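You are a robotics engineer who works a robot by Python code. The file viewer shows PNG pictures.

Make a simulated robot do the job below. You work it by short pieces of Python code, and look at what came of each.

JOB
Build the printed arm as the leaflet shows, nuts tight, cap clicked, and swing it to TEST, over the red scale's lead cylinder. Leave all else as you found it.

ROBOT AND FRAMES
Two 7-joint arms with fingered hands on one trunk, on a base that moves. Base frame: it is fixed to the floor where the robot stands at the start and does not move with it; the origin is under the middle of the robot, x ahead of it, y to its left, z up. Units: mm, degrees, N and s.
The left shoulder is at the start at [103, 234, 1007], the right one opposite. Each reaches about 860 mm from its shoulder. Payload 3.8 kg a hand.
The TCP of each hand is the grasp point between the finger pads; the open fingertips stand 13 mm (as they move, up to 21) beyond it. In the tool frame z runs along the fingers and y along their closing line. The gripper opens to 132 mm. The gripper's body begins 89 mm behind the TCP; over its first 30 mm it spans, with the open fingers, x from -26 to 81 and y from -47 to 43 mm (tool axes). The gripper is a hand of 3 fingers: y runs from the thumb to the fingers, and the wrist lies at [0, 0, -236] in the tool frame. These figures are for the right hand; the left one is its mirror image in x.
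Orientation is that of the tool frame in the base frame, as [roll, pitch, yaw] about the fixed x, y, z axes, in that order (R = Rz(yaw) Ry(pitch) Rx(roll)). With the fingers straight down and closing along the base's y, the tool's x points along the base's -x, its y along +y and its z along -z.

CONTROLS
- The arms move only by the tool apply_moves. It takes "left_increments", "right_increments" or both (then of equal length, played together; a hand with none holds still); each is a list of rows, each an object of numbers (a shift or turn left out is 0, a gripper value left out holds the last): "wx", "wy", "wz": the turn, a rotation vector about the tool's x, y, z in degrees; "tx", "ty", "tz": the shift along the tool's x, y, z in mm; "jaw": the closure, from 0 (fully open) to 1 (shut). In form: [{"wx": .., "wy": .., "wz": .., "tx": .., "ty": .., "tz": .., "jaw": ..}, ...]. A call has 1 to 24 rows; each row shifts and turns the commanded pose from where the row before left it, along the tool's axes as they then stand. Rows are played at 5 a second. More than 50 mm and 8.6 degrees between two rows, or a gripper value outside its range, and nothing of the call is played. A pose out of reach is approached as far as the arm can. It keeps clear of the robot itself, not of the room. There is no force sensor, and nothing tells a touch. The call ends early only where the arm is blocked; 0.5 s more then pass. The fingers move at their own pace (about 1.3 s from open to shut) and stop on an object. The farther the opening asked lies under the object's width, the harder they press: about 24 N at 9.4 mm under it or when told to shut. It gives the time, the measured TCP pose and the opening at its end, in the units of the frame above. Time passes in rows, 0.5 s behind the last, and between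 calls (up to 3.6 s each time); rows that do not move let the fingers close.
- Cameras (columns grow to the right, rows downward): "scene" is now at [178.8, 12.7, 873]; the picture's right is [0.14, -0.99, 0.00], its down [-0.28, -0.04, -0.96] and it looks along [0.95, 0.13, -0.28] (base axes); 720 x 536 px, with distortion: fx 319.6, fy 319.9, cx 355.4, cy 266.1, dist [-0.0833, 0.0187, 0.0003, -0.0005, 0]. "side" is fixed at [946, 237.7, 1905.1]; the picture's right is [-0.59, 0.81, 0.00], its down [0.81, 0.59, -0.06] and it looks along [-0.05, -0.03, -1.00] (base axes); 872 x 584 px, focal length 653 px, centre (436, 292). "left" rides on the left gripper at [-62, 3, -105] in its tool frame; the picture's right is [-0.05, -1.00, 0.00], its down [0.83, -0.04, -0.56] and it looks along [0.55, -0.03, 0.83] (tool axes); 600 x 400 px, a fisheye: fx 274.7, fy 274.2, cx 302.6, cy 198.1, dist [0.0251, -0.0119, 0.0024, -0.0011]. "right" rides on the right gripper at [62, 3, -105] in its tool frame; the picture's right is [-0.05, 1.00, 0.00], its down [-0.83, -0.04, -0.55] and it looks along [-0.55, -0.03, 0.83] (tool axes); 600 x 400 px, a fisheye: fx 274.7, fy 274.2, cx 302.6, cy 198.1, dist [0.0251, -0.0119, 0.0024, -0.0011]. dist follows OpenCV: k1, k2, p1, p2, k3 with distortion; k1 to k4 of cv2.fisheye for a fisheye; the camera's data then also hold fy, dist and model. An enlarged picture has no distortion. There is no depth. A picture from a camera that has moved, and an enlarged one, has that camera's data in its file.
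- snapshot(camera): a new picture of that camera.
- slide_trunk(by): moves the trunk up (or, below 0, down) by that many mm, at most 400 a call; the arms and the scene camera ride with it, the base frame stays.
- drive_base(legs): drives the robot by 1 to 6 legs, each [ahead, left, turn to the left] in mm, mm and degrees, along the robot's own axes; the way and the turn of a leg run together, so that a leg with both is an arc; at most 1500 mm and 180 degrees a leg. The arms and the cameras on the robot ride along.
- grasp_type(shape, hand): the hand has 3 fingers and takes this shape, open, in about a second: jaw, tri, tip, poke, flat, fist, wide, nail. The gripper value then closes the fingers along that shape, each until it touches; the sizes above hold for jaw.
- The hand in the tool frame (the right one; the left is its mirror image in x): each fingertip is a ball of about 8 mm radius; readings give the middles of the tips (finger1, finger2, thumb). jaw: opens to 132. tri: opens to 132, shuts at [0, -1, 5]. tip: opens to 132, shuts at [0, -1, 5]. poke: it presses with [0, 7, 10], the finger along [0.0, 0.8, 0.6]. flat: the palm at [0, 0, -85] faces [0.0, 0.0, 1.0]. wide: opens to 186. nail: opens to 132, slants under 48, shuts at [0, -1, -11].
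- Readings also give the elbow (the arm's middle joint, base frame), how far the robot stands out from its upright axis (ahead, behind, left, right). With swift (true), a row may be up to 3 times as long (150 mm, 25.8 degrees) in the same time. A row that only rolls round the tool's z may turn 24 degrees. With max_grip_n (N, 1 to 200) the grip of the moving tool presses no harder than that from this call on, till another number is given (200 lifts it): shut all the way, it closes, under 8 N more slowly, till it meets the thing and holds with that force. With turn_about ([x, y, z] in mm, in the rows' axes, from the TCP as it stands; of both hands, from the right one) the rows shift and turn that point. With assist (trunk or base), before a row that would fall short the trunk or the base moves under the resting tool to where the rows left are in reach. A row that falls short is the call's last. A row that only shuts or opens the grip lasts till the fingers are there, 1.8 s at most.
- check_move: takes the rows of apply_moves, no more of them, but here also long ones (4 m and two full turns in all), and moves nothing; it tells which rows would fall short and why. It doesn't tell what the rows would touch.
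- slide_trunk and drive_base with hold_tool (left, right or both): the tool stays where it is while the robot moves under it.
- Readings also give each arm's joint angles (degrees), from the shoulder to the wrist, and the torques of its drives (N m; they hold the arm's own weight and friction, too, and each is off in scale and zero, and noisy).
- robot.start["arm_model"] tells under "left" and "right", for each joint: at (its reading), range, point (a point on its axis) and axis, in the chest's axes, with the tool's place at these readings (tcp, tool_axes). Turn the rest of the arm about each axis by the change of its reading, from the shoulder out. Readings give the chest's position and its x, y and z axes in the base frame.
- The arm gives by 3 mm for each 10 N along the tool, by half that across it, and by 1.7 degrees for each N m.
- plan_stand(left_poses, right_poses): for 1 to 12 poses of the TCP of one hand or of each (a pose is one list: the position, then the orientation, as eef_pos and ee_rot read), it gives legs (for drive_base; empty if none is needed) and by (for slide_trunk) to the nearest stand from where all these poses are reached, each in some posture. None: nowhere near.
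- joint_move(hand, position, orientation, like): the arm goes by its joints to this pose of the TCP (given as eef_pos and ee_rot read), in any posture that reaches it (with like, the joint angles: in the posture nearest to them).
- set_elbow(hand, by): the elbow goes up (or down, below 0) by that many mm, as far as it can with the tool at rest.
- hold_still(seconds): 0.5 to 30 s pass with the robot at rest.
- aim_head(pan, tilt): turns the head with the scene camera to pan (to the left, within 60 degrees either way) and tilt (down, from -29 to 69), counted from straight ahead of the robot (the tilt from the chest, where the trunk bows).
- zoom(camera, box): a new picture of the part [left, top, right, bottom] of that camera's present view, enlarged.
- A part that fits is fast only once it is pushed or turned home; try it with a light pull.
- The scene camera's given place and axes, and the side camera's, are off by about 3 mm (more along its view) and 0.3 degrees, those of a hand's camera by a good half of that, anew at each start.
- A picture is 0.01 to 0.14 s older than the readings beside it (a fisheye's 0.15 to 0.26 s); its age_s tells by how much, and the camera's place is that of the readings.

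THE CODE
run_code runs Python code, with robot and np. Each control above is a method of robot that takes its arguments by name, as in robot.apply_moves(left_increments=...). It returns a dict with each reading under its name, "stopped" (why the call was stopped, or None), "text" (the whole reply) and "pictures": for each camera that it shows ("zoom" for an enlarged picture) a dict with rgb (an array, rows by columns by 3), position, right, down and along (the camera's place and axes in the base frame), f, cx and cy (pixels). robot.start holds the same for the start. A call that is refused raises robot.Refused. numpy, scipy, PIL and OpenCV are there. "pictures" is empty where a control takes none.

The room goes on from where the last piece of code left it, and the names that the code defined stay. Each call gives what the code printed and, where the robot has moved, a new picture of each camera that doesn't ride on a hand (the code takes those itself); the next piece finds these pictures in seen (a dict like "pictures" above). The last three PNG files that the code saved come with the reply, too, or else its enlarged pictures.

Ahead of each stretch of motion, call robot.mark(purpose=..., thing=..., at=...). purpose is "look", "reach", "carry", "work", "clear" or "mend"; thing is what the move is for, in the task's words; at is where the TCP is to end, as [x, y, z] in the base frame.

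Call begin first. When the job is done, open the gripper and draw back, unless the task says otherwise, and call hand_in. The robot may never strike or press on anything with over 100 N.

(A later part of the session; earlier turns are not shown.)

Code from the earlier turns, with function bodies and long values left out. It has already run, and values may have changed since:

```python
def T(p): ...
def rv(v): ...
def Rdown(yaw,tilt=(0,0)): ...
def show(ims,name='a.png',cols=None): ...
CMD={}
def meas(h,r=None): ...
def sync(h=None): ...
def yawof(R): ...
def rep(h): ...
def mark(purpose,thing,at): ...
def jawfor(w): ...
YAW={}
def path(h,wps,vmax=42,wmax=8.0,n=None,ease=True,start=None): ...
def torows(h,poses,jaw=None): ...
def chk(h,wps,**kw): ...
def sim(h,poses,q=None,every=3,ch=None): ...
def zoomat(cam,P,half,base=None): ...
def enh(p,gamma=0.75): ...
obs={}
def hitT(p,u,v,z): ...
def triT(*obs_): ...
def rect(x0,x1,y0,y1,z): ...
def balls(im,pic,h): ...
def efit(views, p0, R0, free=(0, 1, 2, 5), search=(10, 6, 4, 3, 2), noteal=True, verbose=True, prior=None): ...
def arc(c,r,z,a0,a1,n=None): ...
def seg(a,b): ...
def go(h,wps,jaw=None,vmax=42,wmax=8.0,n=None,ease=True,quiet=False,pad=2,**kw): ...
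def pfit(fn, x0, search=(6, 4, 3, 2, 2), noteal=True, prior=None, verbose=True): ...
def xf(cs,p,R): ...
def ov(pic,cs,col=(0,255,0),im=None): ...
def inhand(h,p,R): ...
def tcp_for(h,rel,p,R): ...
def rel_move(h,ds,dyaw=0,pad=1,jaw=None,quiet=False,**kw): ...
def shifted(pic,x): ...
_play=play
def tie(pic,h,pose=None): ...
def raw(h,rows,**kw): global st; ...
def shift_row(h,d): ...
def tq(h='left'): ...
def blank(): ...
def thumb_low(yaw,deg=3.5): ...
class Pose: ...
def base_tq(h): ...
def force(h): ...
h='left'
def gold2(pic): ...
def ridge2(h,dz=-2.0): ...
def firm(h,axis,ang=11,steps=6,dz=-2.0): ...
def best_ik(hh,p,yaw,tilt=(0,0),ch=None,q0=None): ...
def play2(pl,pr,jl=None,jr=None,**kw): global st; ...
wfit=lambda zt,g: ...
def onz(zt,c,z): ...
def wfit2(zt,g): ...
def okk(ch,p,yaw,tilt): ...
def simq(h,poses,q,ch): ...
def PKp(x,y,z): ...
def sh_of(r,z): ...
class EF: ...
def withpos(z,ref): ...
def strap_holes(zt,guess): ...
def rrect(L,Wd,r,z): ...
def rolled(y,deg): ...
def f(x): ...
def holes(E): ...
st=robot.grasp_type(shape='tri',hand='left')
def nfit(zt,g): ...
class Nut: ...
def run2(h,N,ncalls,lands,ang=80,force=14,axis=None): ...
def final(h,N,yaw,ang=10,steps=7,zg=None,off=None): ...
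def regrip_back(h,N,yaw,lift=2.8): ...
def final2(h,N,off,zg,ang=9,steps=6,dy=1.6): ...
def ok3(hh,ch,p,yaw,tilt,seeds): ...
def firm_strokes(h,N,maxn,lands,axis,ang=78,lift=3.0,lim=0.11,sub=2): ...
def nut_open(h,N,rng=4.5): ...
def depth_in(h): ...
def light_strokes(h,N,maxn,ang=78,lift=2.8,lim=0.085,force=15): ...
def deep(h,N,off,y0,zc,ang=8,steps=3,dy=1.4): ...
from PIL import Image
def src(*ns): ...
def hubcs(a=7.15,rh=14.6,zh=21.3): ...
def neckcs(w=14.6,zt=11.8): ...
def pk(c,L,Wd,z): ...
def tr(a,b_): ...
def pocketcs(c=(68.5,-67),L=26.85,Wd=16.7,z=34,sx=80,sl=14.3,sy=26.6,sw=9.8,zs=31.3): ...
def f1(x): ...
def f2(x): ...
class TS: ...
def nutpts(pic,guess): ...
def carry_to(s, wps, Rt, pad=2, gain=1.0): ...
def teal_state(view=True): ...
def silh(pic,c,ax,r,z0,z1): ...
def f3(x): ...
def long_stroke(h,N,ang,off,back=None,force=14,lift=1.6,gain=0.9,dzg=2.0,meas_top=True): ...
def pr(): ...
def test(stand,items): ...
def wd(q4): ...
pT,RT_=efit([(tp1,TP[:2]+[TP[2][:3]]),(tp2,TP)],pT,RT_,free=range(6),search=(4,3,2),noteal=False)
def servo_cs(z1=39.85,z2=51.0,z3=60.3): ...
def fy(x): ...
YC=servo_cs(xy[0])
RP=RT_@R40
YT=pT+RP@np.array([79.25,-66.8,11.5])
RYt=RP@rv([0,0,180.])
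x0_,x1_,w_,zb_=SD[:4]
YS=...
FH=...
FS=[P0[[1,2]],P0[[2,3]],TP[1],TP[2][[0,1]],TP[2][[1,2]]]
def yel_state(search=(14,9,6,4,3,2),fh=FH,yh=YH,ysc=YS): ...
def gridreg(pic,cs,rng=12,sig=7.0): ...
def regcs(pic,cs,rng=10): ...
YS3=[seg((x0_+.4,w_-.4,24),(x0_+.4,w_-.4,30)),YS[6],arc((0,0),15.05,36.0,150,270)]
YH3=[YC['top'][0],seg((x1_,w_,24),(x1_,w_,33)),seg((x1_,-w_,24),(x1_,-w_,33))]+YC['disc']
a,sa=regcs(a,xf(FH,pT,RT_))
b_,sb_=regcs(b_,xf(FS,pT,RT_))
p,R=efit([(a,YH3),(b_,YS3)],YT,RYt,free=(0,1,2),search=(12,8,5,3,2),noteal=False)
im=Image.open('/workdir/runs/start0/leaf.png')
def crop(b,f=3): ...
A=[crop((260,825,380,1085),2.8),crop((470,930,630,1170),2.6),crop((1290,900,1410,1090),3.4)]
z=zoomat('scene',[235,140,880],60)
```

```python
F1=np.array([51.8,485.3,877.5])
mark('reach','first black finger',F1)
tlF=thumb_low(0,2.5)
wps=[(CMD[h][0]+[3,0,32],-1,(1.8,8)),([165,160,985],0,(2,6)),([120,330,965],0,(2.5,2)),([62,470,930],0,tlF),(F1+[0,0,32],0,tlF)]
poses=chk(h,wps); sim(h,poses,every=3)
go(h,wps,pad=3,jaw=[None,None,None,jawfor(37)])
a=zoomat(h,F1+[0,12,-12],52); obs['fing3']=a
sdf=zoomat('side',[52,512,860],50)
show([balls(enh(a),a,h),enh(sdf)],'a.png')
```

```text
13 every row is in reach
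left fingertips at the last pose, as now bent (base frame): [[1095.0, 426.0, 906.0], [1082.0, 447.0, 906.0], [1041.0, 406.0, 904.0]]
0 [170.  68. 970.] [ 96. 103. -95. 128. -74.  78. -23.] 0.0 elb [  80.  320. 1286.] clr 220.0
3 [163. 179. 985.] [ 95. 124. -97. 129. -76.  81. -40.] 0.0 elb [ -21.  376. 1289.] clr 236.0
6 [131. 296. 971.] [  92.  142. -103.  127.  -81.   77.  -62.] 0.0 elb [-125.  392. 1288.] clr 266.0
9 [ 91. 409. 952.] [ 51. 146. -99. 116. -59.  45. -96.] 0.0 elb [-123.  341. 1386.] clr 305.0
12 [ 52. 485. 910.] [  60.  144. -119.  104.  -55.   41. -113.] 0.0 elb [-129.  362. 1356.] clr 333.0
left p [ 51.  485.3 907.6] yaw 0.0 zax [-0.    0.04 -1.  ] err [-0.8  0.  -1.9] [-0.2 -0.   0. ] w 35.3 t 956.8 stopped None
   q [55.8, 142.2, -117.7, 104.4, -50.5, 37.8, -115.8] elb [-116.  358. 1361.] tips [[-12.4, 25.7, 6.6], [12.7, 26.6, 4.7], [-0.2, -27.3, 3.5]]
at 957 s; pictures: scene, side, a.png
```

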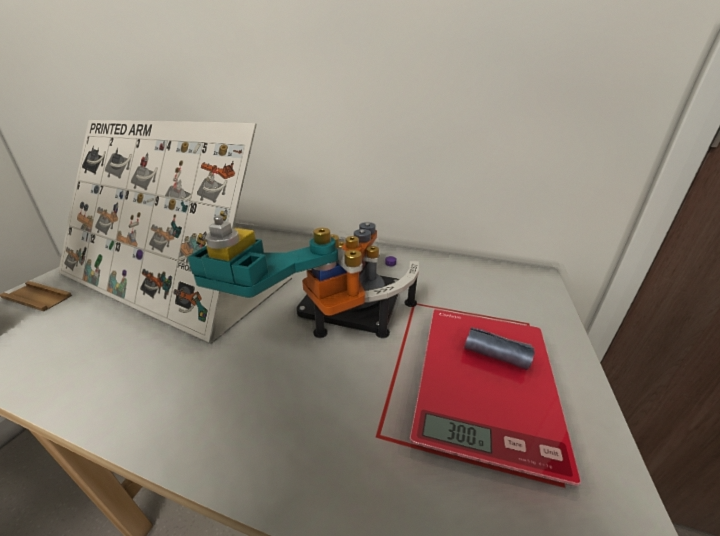

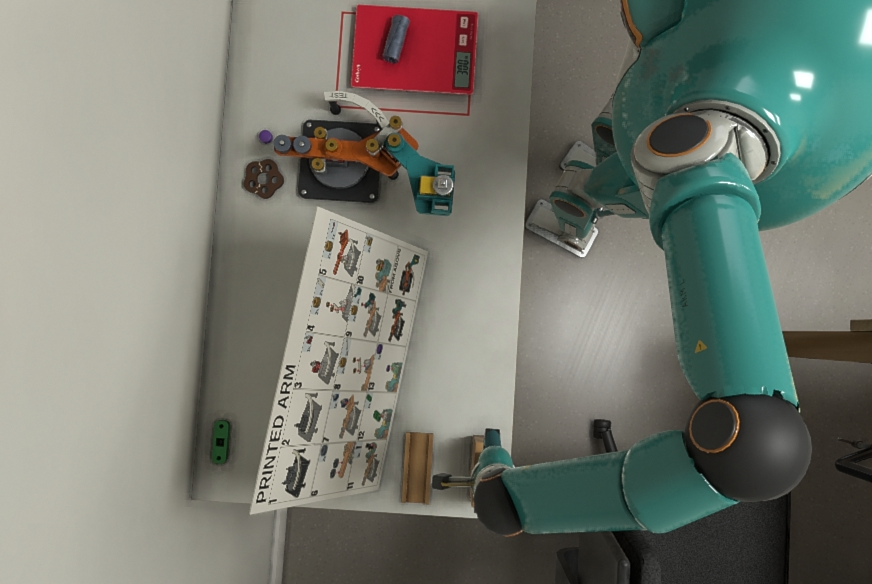

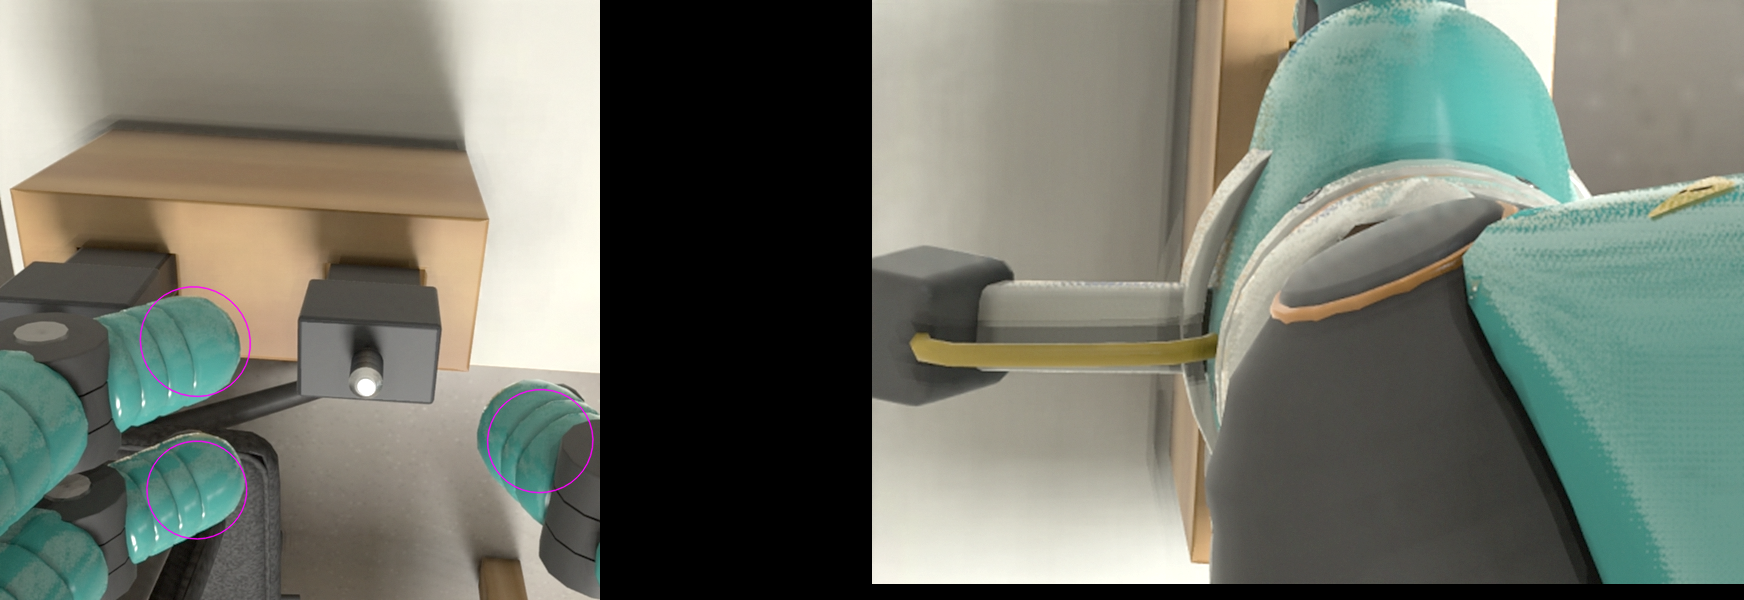

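```python
A3=obs['fing3']; A2=obs['fing2']; A1=obs['Lblue']['fing']
# head top corners: (+X,+Y), (+X,-Y), (-X,-Y), (-X,+Y)
c3=[(299,318),(441,324),(434,403),(298,396)]; c2=[(200+637/3.5,200+612/3.5),(200+962/3.5,200+626/3.5),(200+938/3.5,200+716/3.5),(200+641/3.5,200+700/3.5)]
c1=[(480/1.5,409/1.5),(455/1.5,529/1.5)]
for u,v in zip(c3,c2): print(triT((A3,u),(A2,v)))
print('head bottom',triT((A3,(310,281)),(A2,(200+660/3.5,200+355/3.5))),triT((A3,(435,287)),(A2,(200+947/3.5,200+371/3.5))))
print('pin',triT((A3,(366,387)),(A2,(200+790/3.5,200+808/3.5))))
print('shank',triT((A3,(332,265)),(A2,(200+708/3.5,200+196/3.5))),triT((A3,(418,269)),(A2,(200+903/3.5,200+205/3.5))))
def fcs(L=13.5,Wd=8,H=22,pl=9): return dict(top=[rect(-L,L,-Wd,Wd,0)],side=[seg((-L,-Wd,-H),(L,-Wd,-H)),seg((L,-Wd,-H),(L,-Wd,0)),seg((-L,-Wd,-H),(-L,-Wd,0))])
def ff(x):
    c=fcs(*x[4:7]); cs=xf(c['top']+c['side'],x[:3],rv([0,0,x[3]])); return [(A3,cs),(shifted(A2,x[7:9]),cs)]
xF=pfit(ff,[51.8,485.3,877,90,13.5,8,22,0,0],search=(8,5,3,2),prior=[0]*7+[3,3])
show([ov(*v) for v in ff(xF)],'a.png')
```

```text
(array([ 58.84, 498.05, 878.44]), array([0.26, 0.26]))
(array([ 59.47, 473.21, 878.25]), array([0.14, 0.14]))
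(array([ 44.06, 473.02, 878.49]), array([0.05, 0.05]))
(array([ 43.62, 497.9 , 878.53]), array([0.38, 0.38]))
head bottom (array([ 57.92, 498.38, 856.26]), array([0.06, 0.06])) (array([ 58.55, 473.2 , 856.48]), array([0.36, 0.36]))
pin (array([ 51.08, 485.54, 888.04]), array([0.15, 0.15]))
shank (array([ 54.98, 495.42, 836.42]), array([0.06, 0.06])) (array([ 55.42, 476.03, 836.38]), array([0.27, 0.27]))
pfit [ 54.79 485.52 885.53  92.3   11.75   7.39  20.42  -0.2    6.12] n 427 med 0.38
at 957 s; pictures: a.png
```

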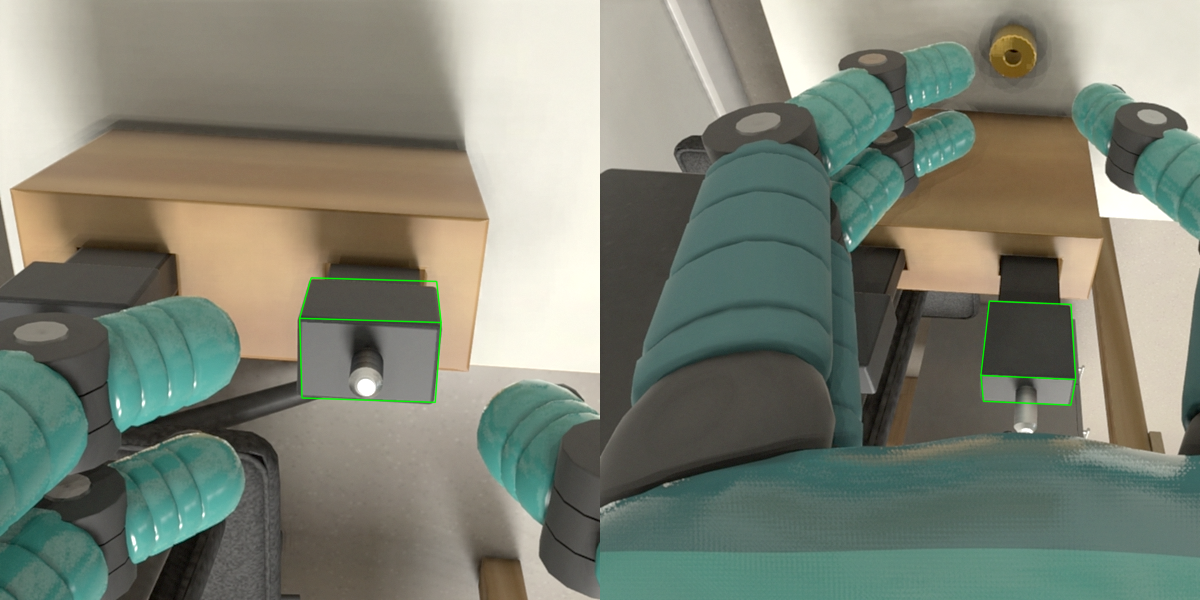

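```python
FC=fcs(12.5,7.75,22); FV=FC['top']+FC['side']
F1=np.array([51.5,485.5,878.0]); RF=rv([0,0,91.3]); yF=1.3
go(h,[(F1+[0,0.3,14],yF,tlF),(F1+[0,0.3,2.0],yF,tlF)],vmax=14,quiet=True)
e=meas(h)[0]-CMD[h][0]; a=tie(zoomat(h,F1+[0,0,-8],36),h,CMD[h])
p,R=efit([(a,FV)],F1-e,RF,free=(0,1,5),search=(12,8,5,3,2)); p2,R2=efit([(a,FV)],p,R,free=(0,1,2,5),search=(4,3,2)); print(e)
show([balls(ov(a,xf(FV,p2,R2)),zoomat(h,F1+[0,0,-8],36),h)],'a.png')
```

```text
fit [ 52.14 485.01 878.6 ] yaw 92.97 tilt [0. 0.] n 178 / 214 med 0.55
fit [ 52.32 485.   878.94] yaw 93.05 tilt [0. 0.] n 177 / 214 med 0.47
[-1.35  1.14 -0.6 ]
at 959 s; pictures: scene, side, a.png
```

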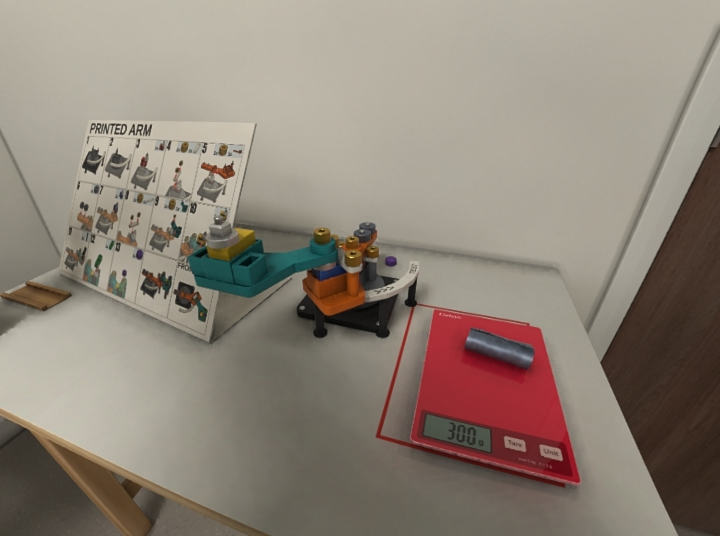

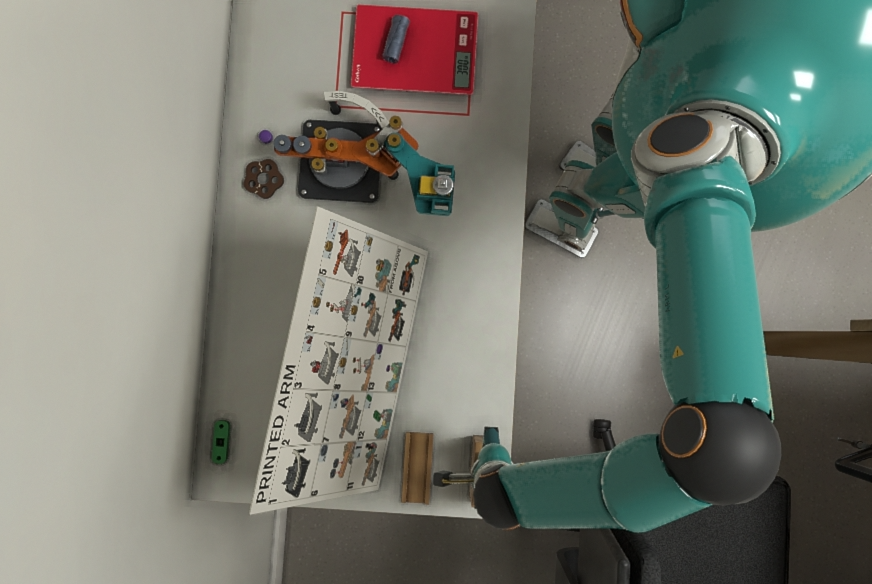

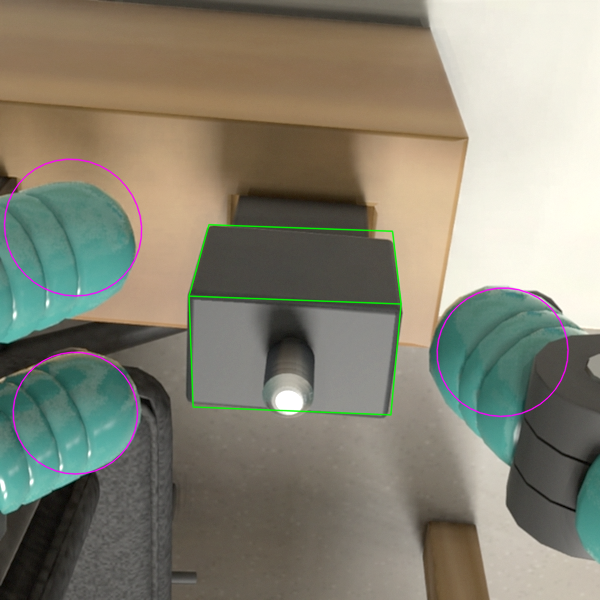

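```python
raw(h,[shift_row(h,[0.5,-0.6,-2.2]),dict(tz=0.0),dict(jaw=1.0),dict(tz=0.0)],max_grip_n=9); rep(h)
a=tie(zoomat(h,F1+[0,0,-8],36),h,CMD[h])
p,R=efit([(a,FV)],p2-[0.3,0,0],RF,free=(0,1,2,5),search=(8,5,3,2)); print(CMD[h][1].T@(p-CMD[h][0]))
show([ov(a,xf(FV,p,R))],'a.png')
```

```text
left p [ 51.8 485.8 877.5] yaw 0.9 zax [-0.    0.04 -1.  ] err [-0.2  0.6 -0.3] [-0.1  0.1 -0.4] w 20.0 t 960.3 stopped None
   q [57.3, 137.9, -122.7, 103.2, -49.7, 33.0, -115.3] elb [ -99.  367. 1345.] tips [[-11.1, 17.5, 5.0], [11.9, 18.6, 4.1], [0.0, -19.5, 3.2]]
fit [ 51.93 485.79 877.15] yaw 90.04 tilt [0. 0.] n 154 / 214 med 0.23
[0.06 0.56 0.68]
at 960 s; pictures: scene, side, a.png
```

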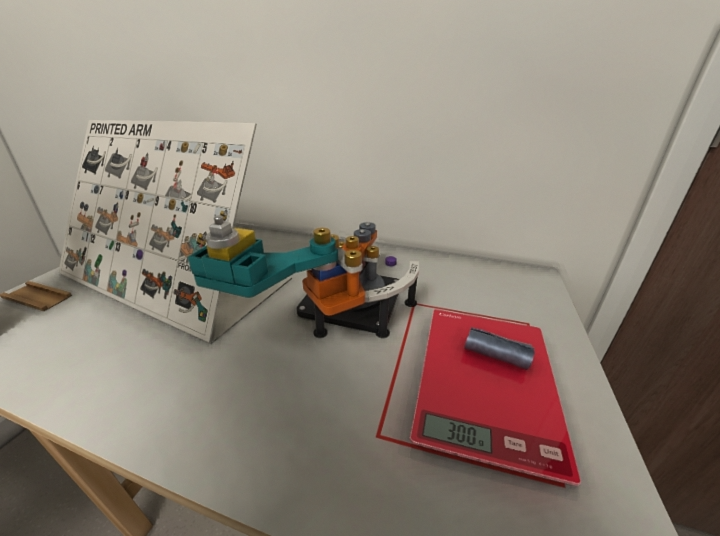

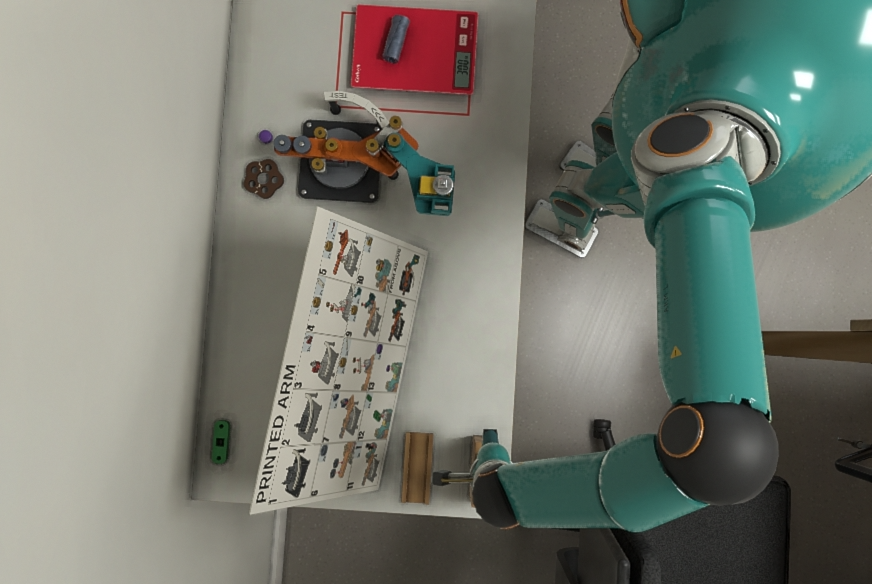

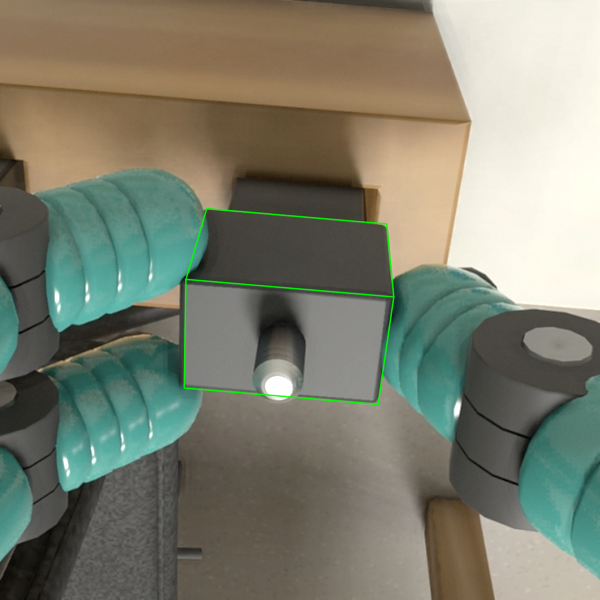

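```python
mark('carry','first black finger',[146,42,942])
p_=CMD[h][0]; wps=[(p_+[0,-0.3,86],yF,tlF)]
chk(h,wps,vmax=13); base_tq(h)
go(h,wps,vmax=13,pad=3,max_grip_n=10); print(force(h).round(1))
a=zoomat(h,meas(h)[0]+[0,0,-45],50); obs['fing4']=a
b_=zoomat('side',[52,500,880],70)
show([enh(a,0.55),enh(b_)],'a.png')
```

```text
8 every row is in reach
left fingertips at the last pose, as now bent (base frame): [[1087.0, 421.0, 960.0], [1074.0, 442.0, 960.0], [1049.0, 411.0, 959.0]]
left p [ 51.9 484.3 965.1] yaw 0.9 zax [-0.    0.04 -1.  ] err [-0.1 -0.6  1.3] [-0.1  0.1 -0.4] w 20.2 t 962.6 stopped None
   q [40.6, 146.7, -106.1, 105.4, -36.5, 41.1, -124.6] elb [-112.  325. 1404.] tips [[-11.1, 17.5, 5.0], [11.9, 18.6, 4.1], [0.0, -19.5, 3.2]]
[-0.6  0.9  2.5]
at 963 s; pictures: scene, side, a.png
```

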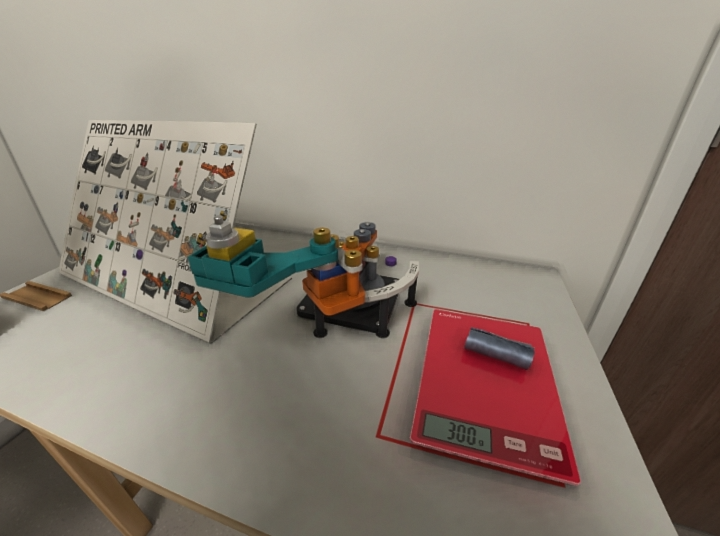

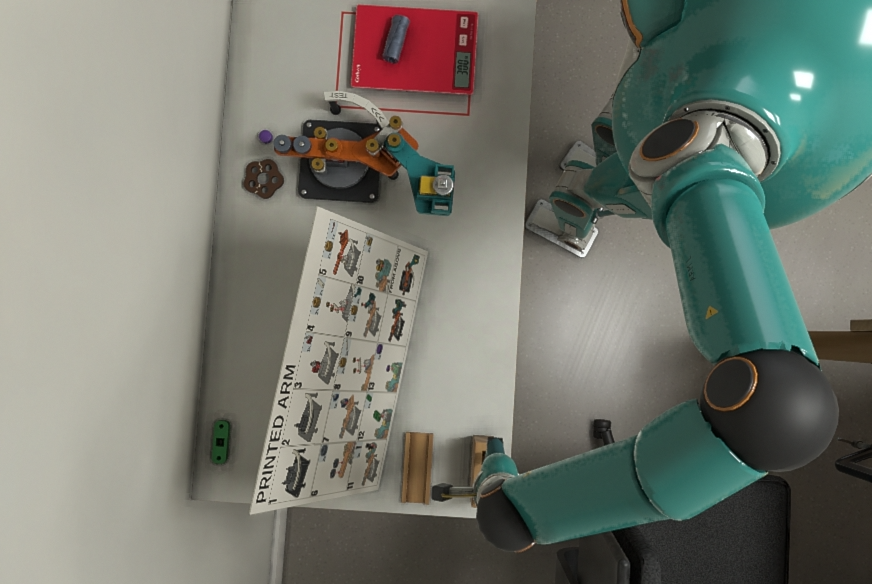

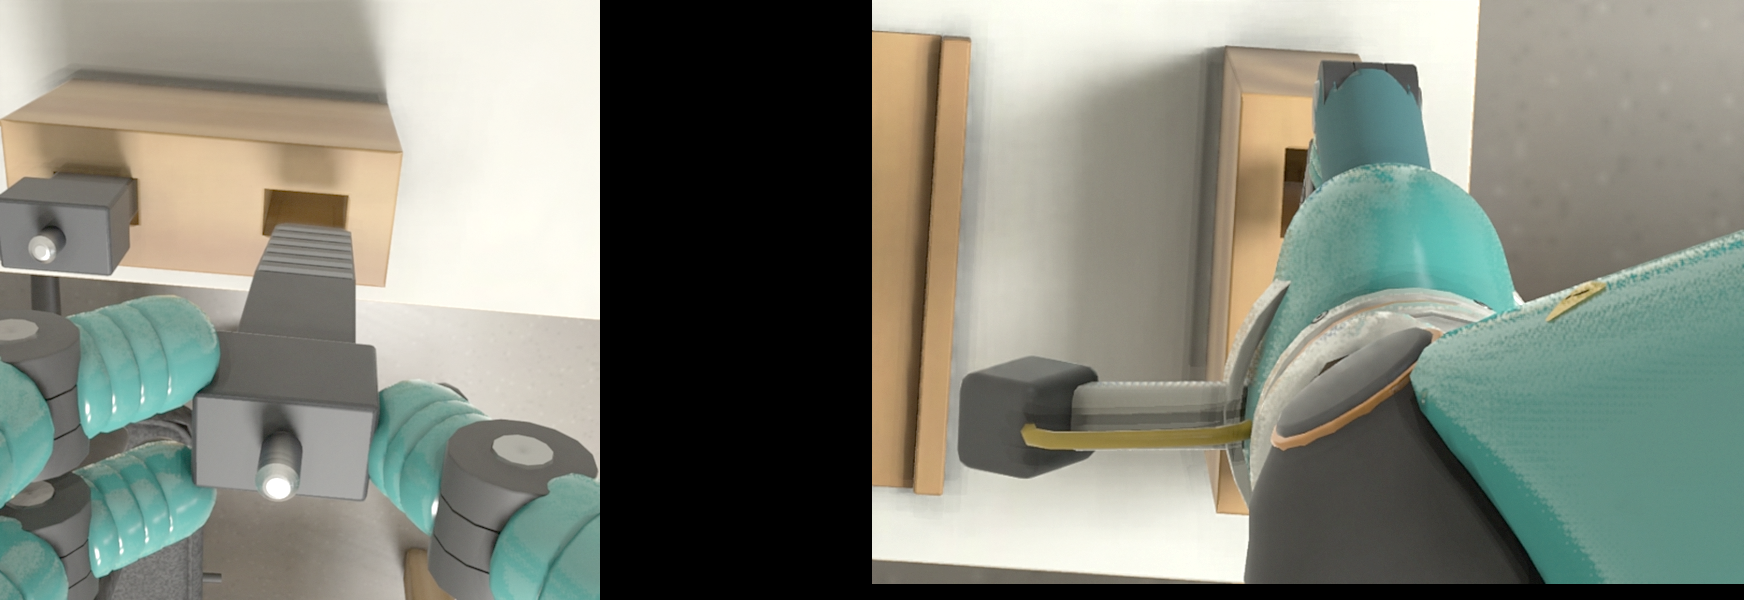

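```python
a=obs['fing4']; pm,Rm_=meas(h)
ph_,Rh_=efit([(a,FV)],pm+Rm_@np.array([0,0.5,0.7]),rv([0,0,90.]),free=(0,1,2,5),search=(8,5,3,2))
o=T(a['position'])
for uv in [(275,225),(350,229),(262,265),(354,270)]:
    q=hitT(a,*uv,800); d=q-o; q=o+d*((ph_[0]+5.4)-o[0])/d[0]; print((q-ph_).round(1))
SA=pT+RP@np.array([79.8,-66.8+26.5,31.1]); SBs=pT+RP@np.array([79.8,-66.8-26.5,31.1]); print(SA,SBs)
relF=inhand(h,ph_,Rh_); print(relF[0])
```

```text
fit [ 51.65 484.67 964.77] yaw 89.89 tilt [0. 0.] n 123 / 214 med 0.22
[  5.4   6.7 -88.6]
[  5.4 -10.1 -90.4]
[  5.4   7.7 -60.8]
[  5.4 -10.5 -62.4]
[145.89  41.78 920.16] [146.7   94.78 920.05]
[0.25 0.37 0.35]
at 963 s; pictures: none, as the robot has not moved
```

```python
RFt=RP@np.eye(3)   # finger frame: x along the head's length, -y is the ribbed side
print(yawof(RFt@Rdown(0)))
w1=tcp_for(h,relF,SBs+[0,0,132],RFt); print(w1)
mark('carry','first black finger',SBs+[0,0,22.5])
wps=[([58,455,990],6,tlF),([105,300,1035],40,(2,2)),(w1[0]+[-2,22,3],w1[1]-4,w1[2]),w1]
poses=chk(h,wps,vmax=32); sim(h,poses,every=3)
go(h,wps,vmax=32,pad=3)
a=zoomat(h,SBs+[0,0,45],55); b_=zoomat('scene',SBs+[0,-5,62],85); obs['f1hover']=(a,b_)
show([enh(a,0.6),enh(b_,0.6)],'a.png')
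```

```text
179.1249785762954
(array([ 147.08,   95.03, 1052.38]), np.float64(90.1415774797436), array([-0.11,  2.83]))
15 left hand would fall short: row 2, 3, 4, 5, 6, 7, 8, 9, 10, 11, 12, 13, 14 (row 2: joint 2 at its end (1 is at the shoulder); short by 27.0 mm and 4.0 degrees; another posture of the arm reaches the last pose; with assist the robot looks for a place from which the rows are in reach)
left fingertips at the last pose, as now bent (base frame): [[786.0, 154.0, 1048.0], [765.0, 142.0, 1048.0], [796.0, 117.0, 1048.0]]
0 [ 54. 473. 976.] [  18.  146.  -97.  108.  -11.   36. -141.] 0.1 elb [ -59.  289. 1427.] clr 359.0
3 [  75.  395. 1014.] [ 53. 146. -90. 110. -55.  66. -78.] 33.7 elb [-122.  341. 1385.] clr 306.0
6 [ 102.  311. 1033.] [ 87. 146. -90. 125. -73.  88. -29.] 14.7 elb [-149.  386. 1304.] clr 316.0
9 [ 124.  225. 1047.] [ 93. 140. -85. 133. -70.  88.   9.] 0.0 elb [-112.  390. 1295.] clr 321.0
12 [ 142.  138. 1055.] [ 93. 125. -78. 134. -66.  88.  49.] 0.0 elb [ -29.  375. 1300.] clr 311.0
14 [ 147.   95. 1052.] [ 93. 117. -76. 135. -66.  87.  67.] 0.0 elb [  15.  358. 1299.] clr 308.0
left p [ 52.8 468.5 978. ] yaw 3.5 zax [ 0.    0.05 -1.  ] err [-94.3 373.4 -74.4] [  0.4  -0.4 -86.6] w 20.1 t 963.6 stopped None
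   q [7.0, 146.9, -93.4, 109.2, 3.3, 35.2, -151.8] elb [ -34.  269. 1431.] tips [[-11.1, 17.5, 5.0], [11.9, 18.6, 4.1], [0.0, -19.5, 3.2]]
at 964 s; pictures: scene, side, a.png
```

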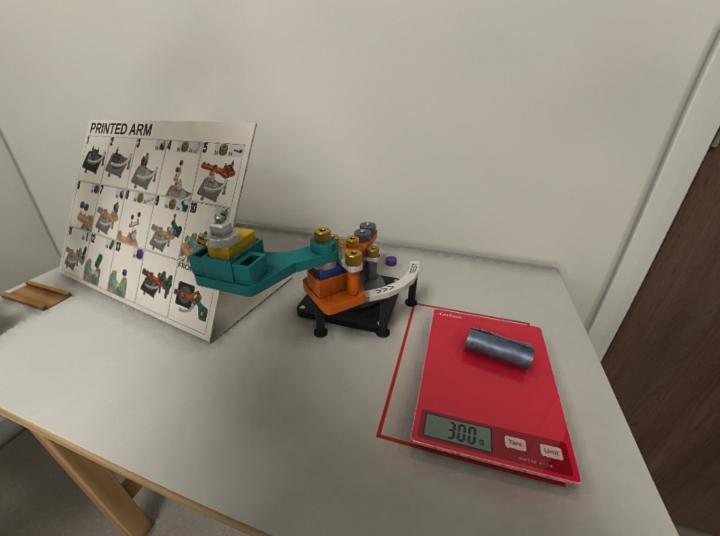

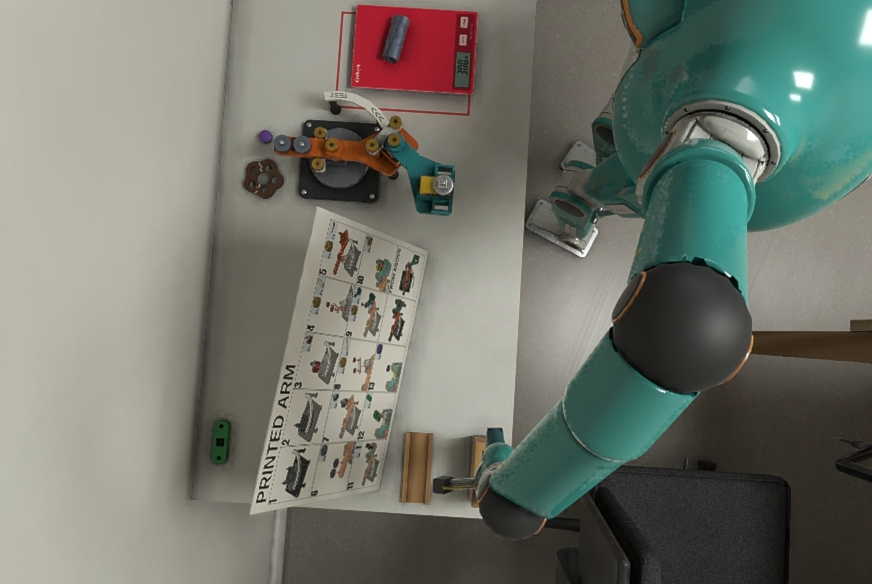

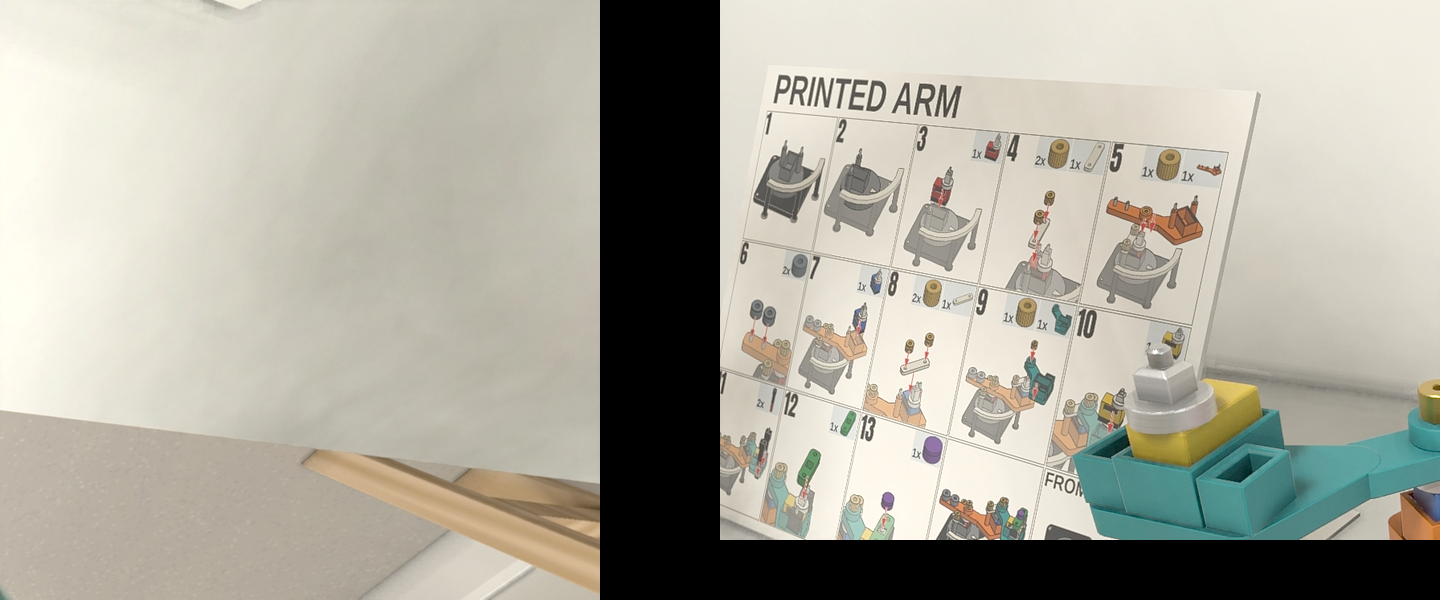

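```python
print(st['text'][-420:])
sync(h); YAW[h]=yawof(CMD[h][1])
def okpath(h,wps,**kw):
    poses,y=path(h,wps,**kw); rows=torows(h,poses)
    if len(rows)>24: poses,y=path(h,wps,n=24); rows=torows(h,poses)
    t=robot.check_move(**{h+'_increments':rows})['text'].split('\n')[0]; print(len(rows),t[:200]); return 'every row' in t,poses
for wps in ([([85,468,972],5,(2.5,1)),([135,400,972],15,(2,3)),([150,270,1005],45,(1.5,3)),(w1[0]+[1,30,-4],w1[1]-5,w1[2]),w1],
            [([100,470,972],5,(2.5,1)),([155,400,975],15,(2,3)),([165,270,1005],45,(1.5,3)),(w1[0]+[3,30,-4],w1[1]-5,w1[2]),w1]):
    ok,poses=okpath(h,wps,vmax=30); sim(h,poses,every=2)
blank()
```

```text
5.94, 5.36, 1.09, 0.03, -0.16, 0.09]
right_elbow: [-119.1, 160.0, 1237.2]
left joints allow a turn about the tool's z of: [20.0, -340.0]
trunk travel left (down, up): [-479.0, 3.0]
robot x, y, heading: [394.8, 366.1, -86.2]
stands out: [438.0, 280.0, 718.0, 597.0]
chest position: [394.0, 376.4, 1180.2]
chest axes: [[0.073, -0.9881, -0.1356], [0.9973, 0.0736, 0.0], [0.01, -0.1352, 0.9908]]
head pan, tilt: [45.9, 29.3]
16 every row is in reach
0 [ 69. 468. 974.] [   4.  146.  -90.  107.    3.   36. -149.] 0.0 elb [ -21.  271. 1426.] clr 344.0
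2 [117. 442. 972.] [  -5.  145.  -76.  104.    2.   39. -134.] 0.0 elb [   9.  256. 1419.] clr 294.0
4 [138. 387. 973.] [   4.  146.  -70.  110.  -17.   38. -103.] 0.0 elb [ -13.  260. 1429.] clr 271.0
6 [147. 330. 986.] [ 20. 146. -67. 118. -40.  44. -64.] 0.0 elb [ -53.  283. 1429.] clr 269.0
8 [ 150.  274. 1004.] [ 28. 146. -61. 124. -48.  51. -34.] 0.0 elb [ -70.  293. 1426.] clr 275.0
10 [ 150.  219. 1021.] [ 30. 146. -51. 128. -48.  54.  -8.] 0.0 elb [ -72.  291. 1428.] clr 284.0
12 [ 149.  166. 1039.] [ 27. 146. -39. 130. -45.  56.  17.] 0.0 elb [ -64.  282. 1434.] clr 295.0
14 [ 148.  108. 1051.] [ 19. 146. -24. 131. -42.  57.  38.] 0.0 elb [ -46.  263. 1441.] clr 305.0
15 [ 147.   95. 1052.] [ 17. 146. -20. 131. -41.  57.  42.] 0.0 elb [ -40.  257. 1442.] clr 308.0
17 every row is in reach
0 [ 68. 469. 975.] [   5.  146.  -90.  107.    3.   36. -149.] 0.0 elb [ -23.  271. 1426.] clr 346.0
2 [123. 458. 972.] [  -4.  143.  -77.  100.    1.   41. -136.] 0.0 elb [   8.  267. 1412.] clr 294.0
4 [153. 410. 974.] [ -10.  146.  -66.  104.   -0.   41. -121.] 0.0 elb [  22.  242. 1419.] clr 264.0
6 [161. 353. 983.] [  8. 146. -64. 111. -26.  42. -82.] 0.0 elb [ -20.  263. 1431.] clr 259.0
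8 [165. 297. 998.] [ 19. 146. -59. 118. -40.  47. -49.] 0.0 elb [ -47.  277. 1432.] clr 263.0
10 [ 164.  242. 1013.] [ 23. 146. -52. 124. -45.  51. -21.] 0.0 elb [ -56.  281. 1432.] clr 271.0
12 [ 158.  191. 1031.] [ 25. 146. -43. 128. -45.  55.   4.] 0.0 elb [ -60.  280. 1433.] clr 285.0
14 [ 151.  136. 1046.] [ 23. 146. -31. 130. -43.  57.  28.] 0.0 elb [ -54.  271. 1438.] clr 299.0
16 [ 147.   95. 1052.] [ 17. 146. -20. 131. -41.  57.  42.] 0.0 elb [ -40.  257. 1442.] clr 308.0
at 964 s; pictures: scene, side, a.png
```

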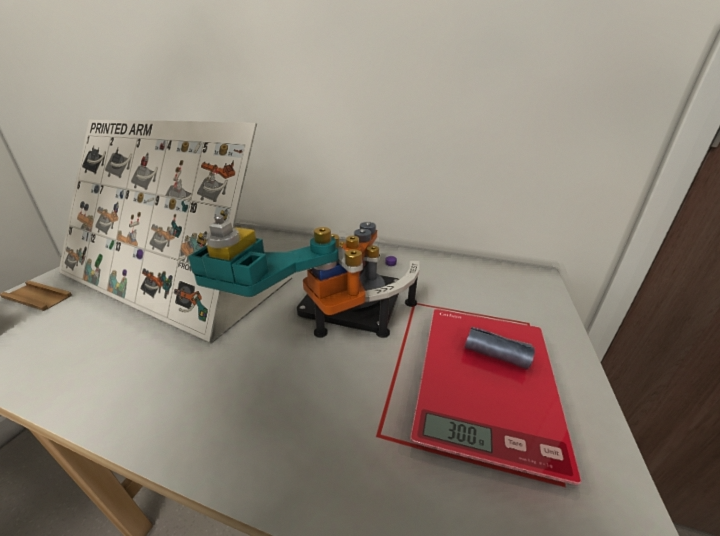

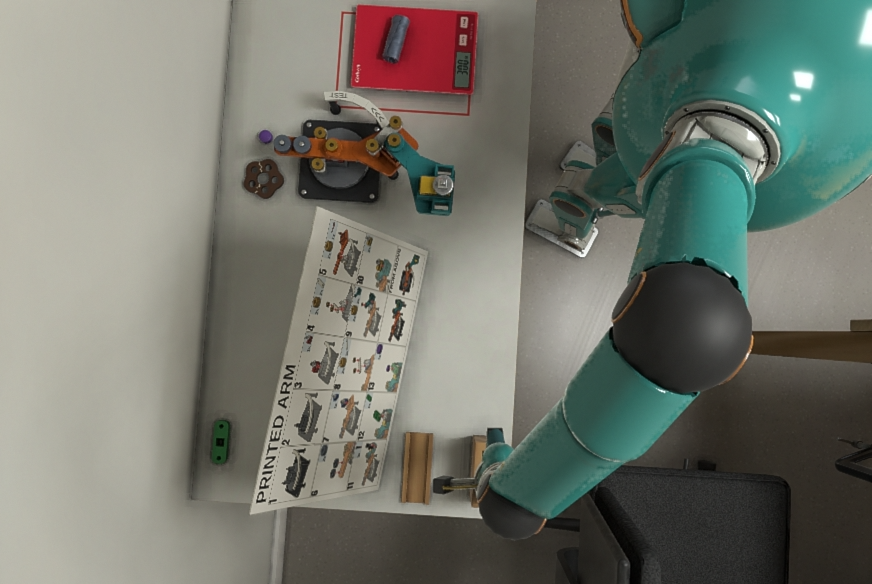

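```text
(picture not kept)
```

```python
_play0=_play if 0 else None
def go2(h,wps,**kw):
    ok,_=okpath(h,wps,**{k:v for k,v in kw.items() if k in ('vmax','wmax','n')})
    assert ok
    go(h,wps,**kw)
    if np.linalg.norm(meas(h)[0]-CMD[h][0])>9: print(st['text'][:300]); raise RuntimeError('fell short')
go2(h,wps,vmax=30,pad=3)
a=zoomat(h,SBs+[0,0,45],55); b_=zoomat('scene',SBs+[0,-5,62],85); obs['f1hover']=(a,b_)
show([enh(a,0.6),enh(b_,0.6)],'a.png')
```

```text
17 every row is in reach
left p [ 150.7   94.7 1055.4] yaw 90.3 zax [-0.05 -0.01 -1.  ] err [ 3.6 -0.3  3. ] [-0.3  0.3  0.2] w 20.1 t 967.7 stopped None
   q [24.4, 134.3, -19.4, 130.2, -50.9, 67.0, 52.4] elb [ -20.  304. 1401.] tips [[-11.1, 17.5, 5.0], [13.0, 17.2, 4.9], [0.0, -19.5, 3.2]]
at 968 s; pictures: scene, side, a.png
```

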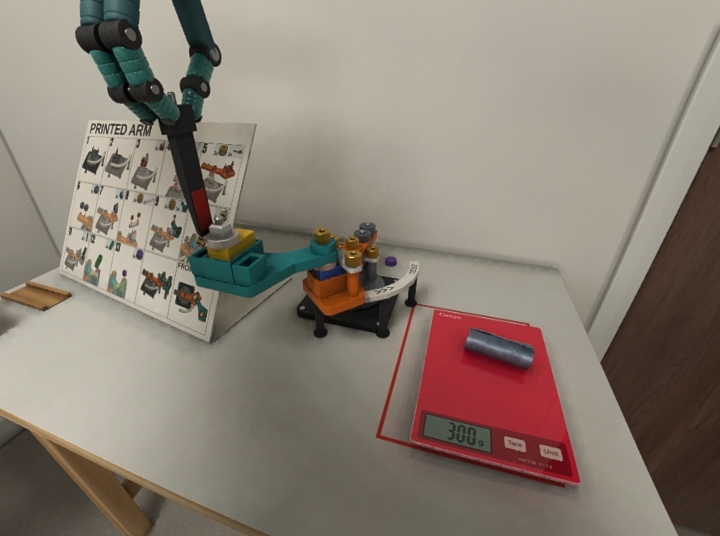

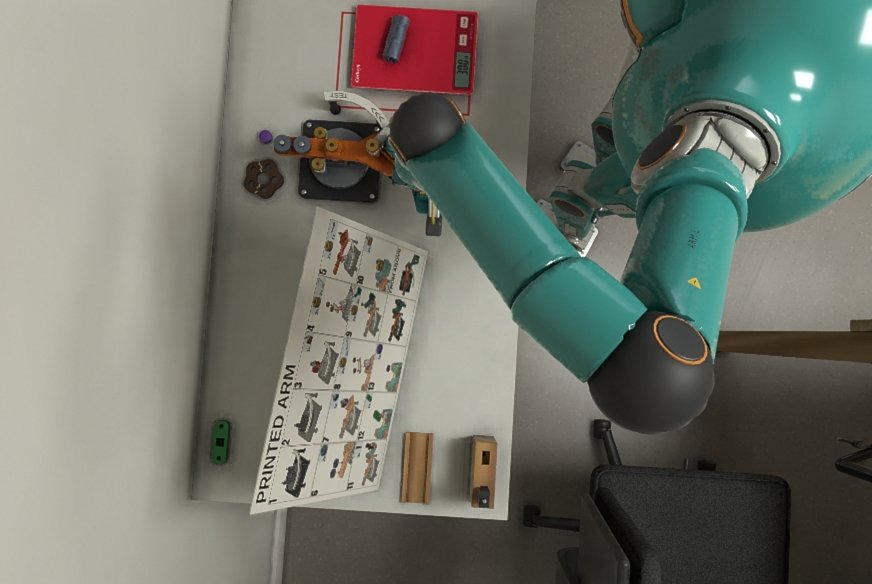

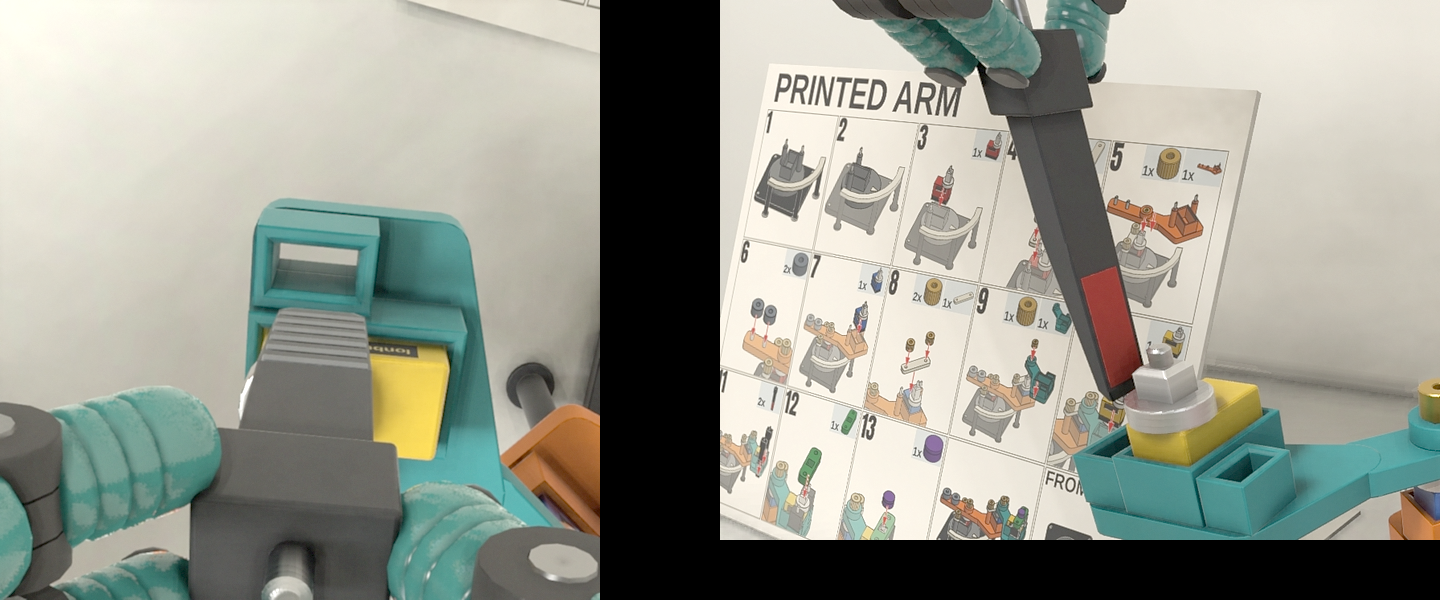

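```python
a=zoomat(h,SBs+[0,-5,20],34); b_=zoomat('scene',SBs+[0,-5,22],38); b2=zoomat('scene',SBs+[0,0,115],38); a2=zoomat(h,meas(h)[0]+[0,0,-12],30)
show([enh(a,0.55),enh(b_,0.55),enh(a2,0.55),enh(b2,0.55)],'a.png',cols=2)
```

```text
at 968 s; pictures: a.png
```

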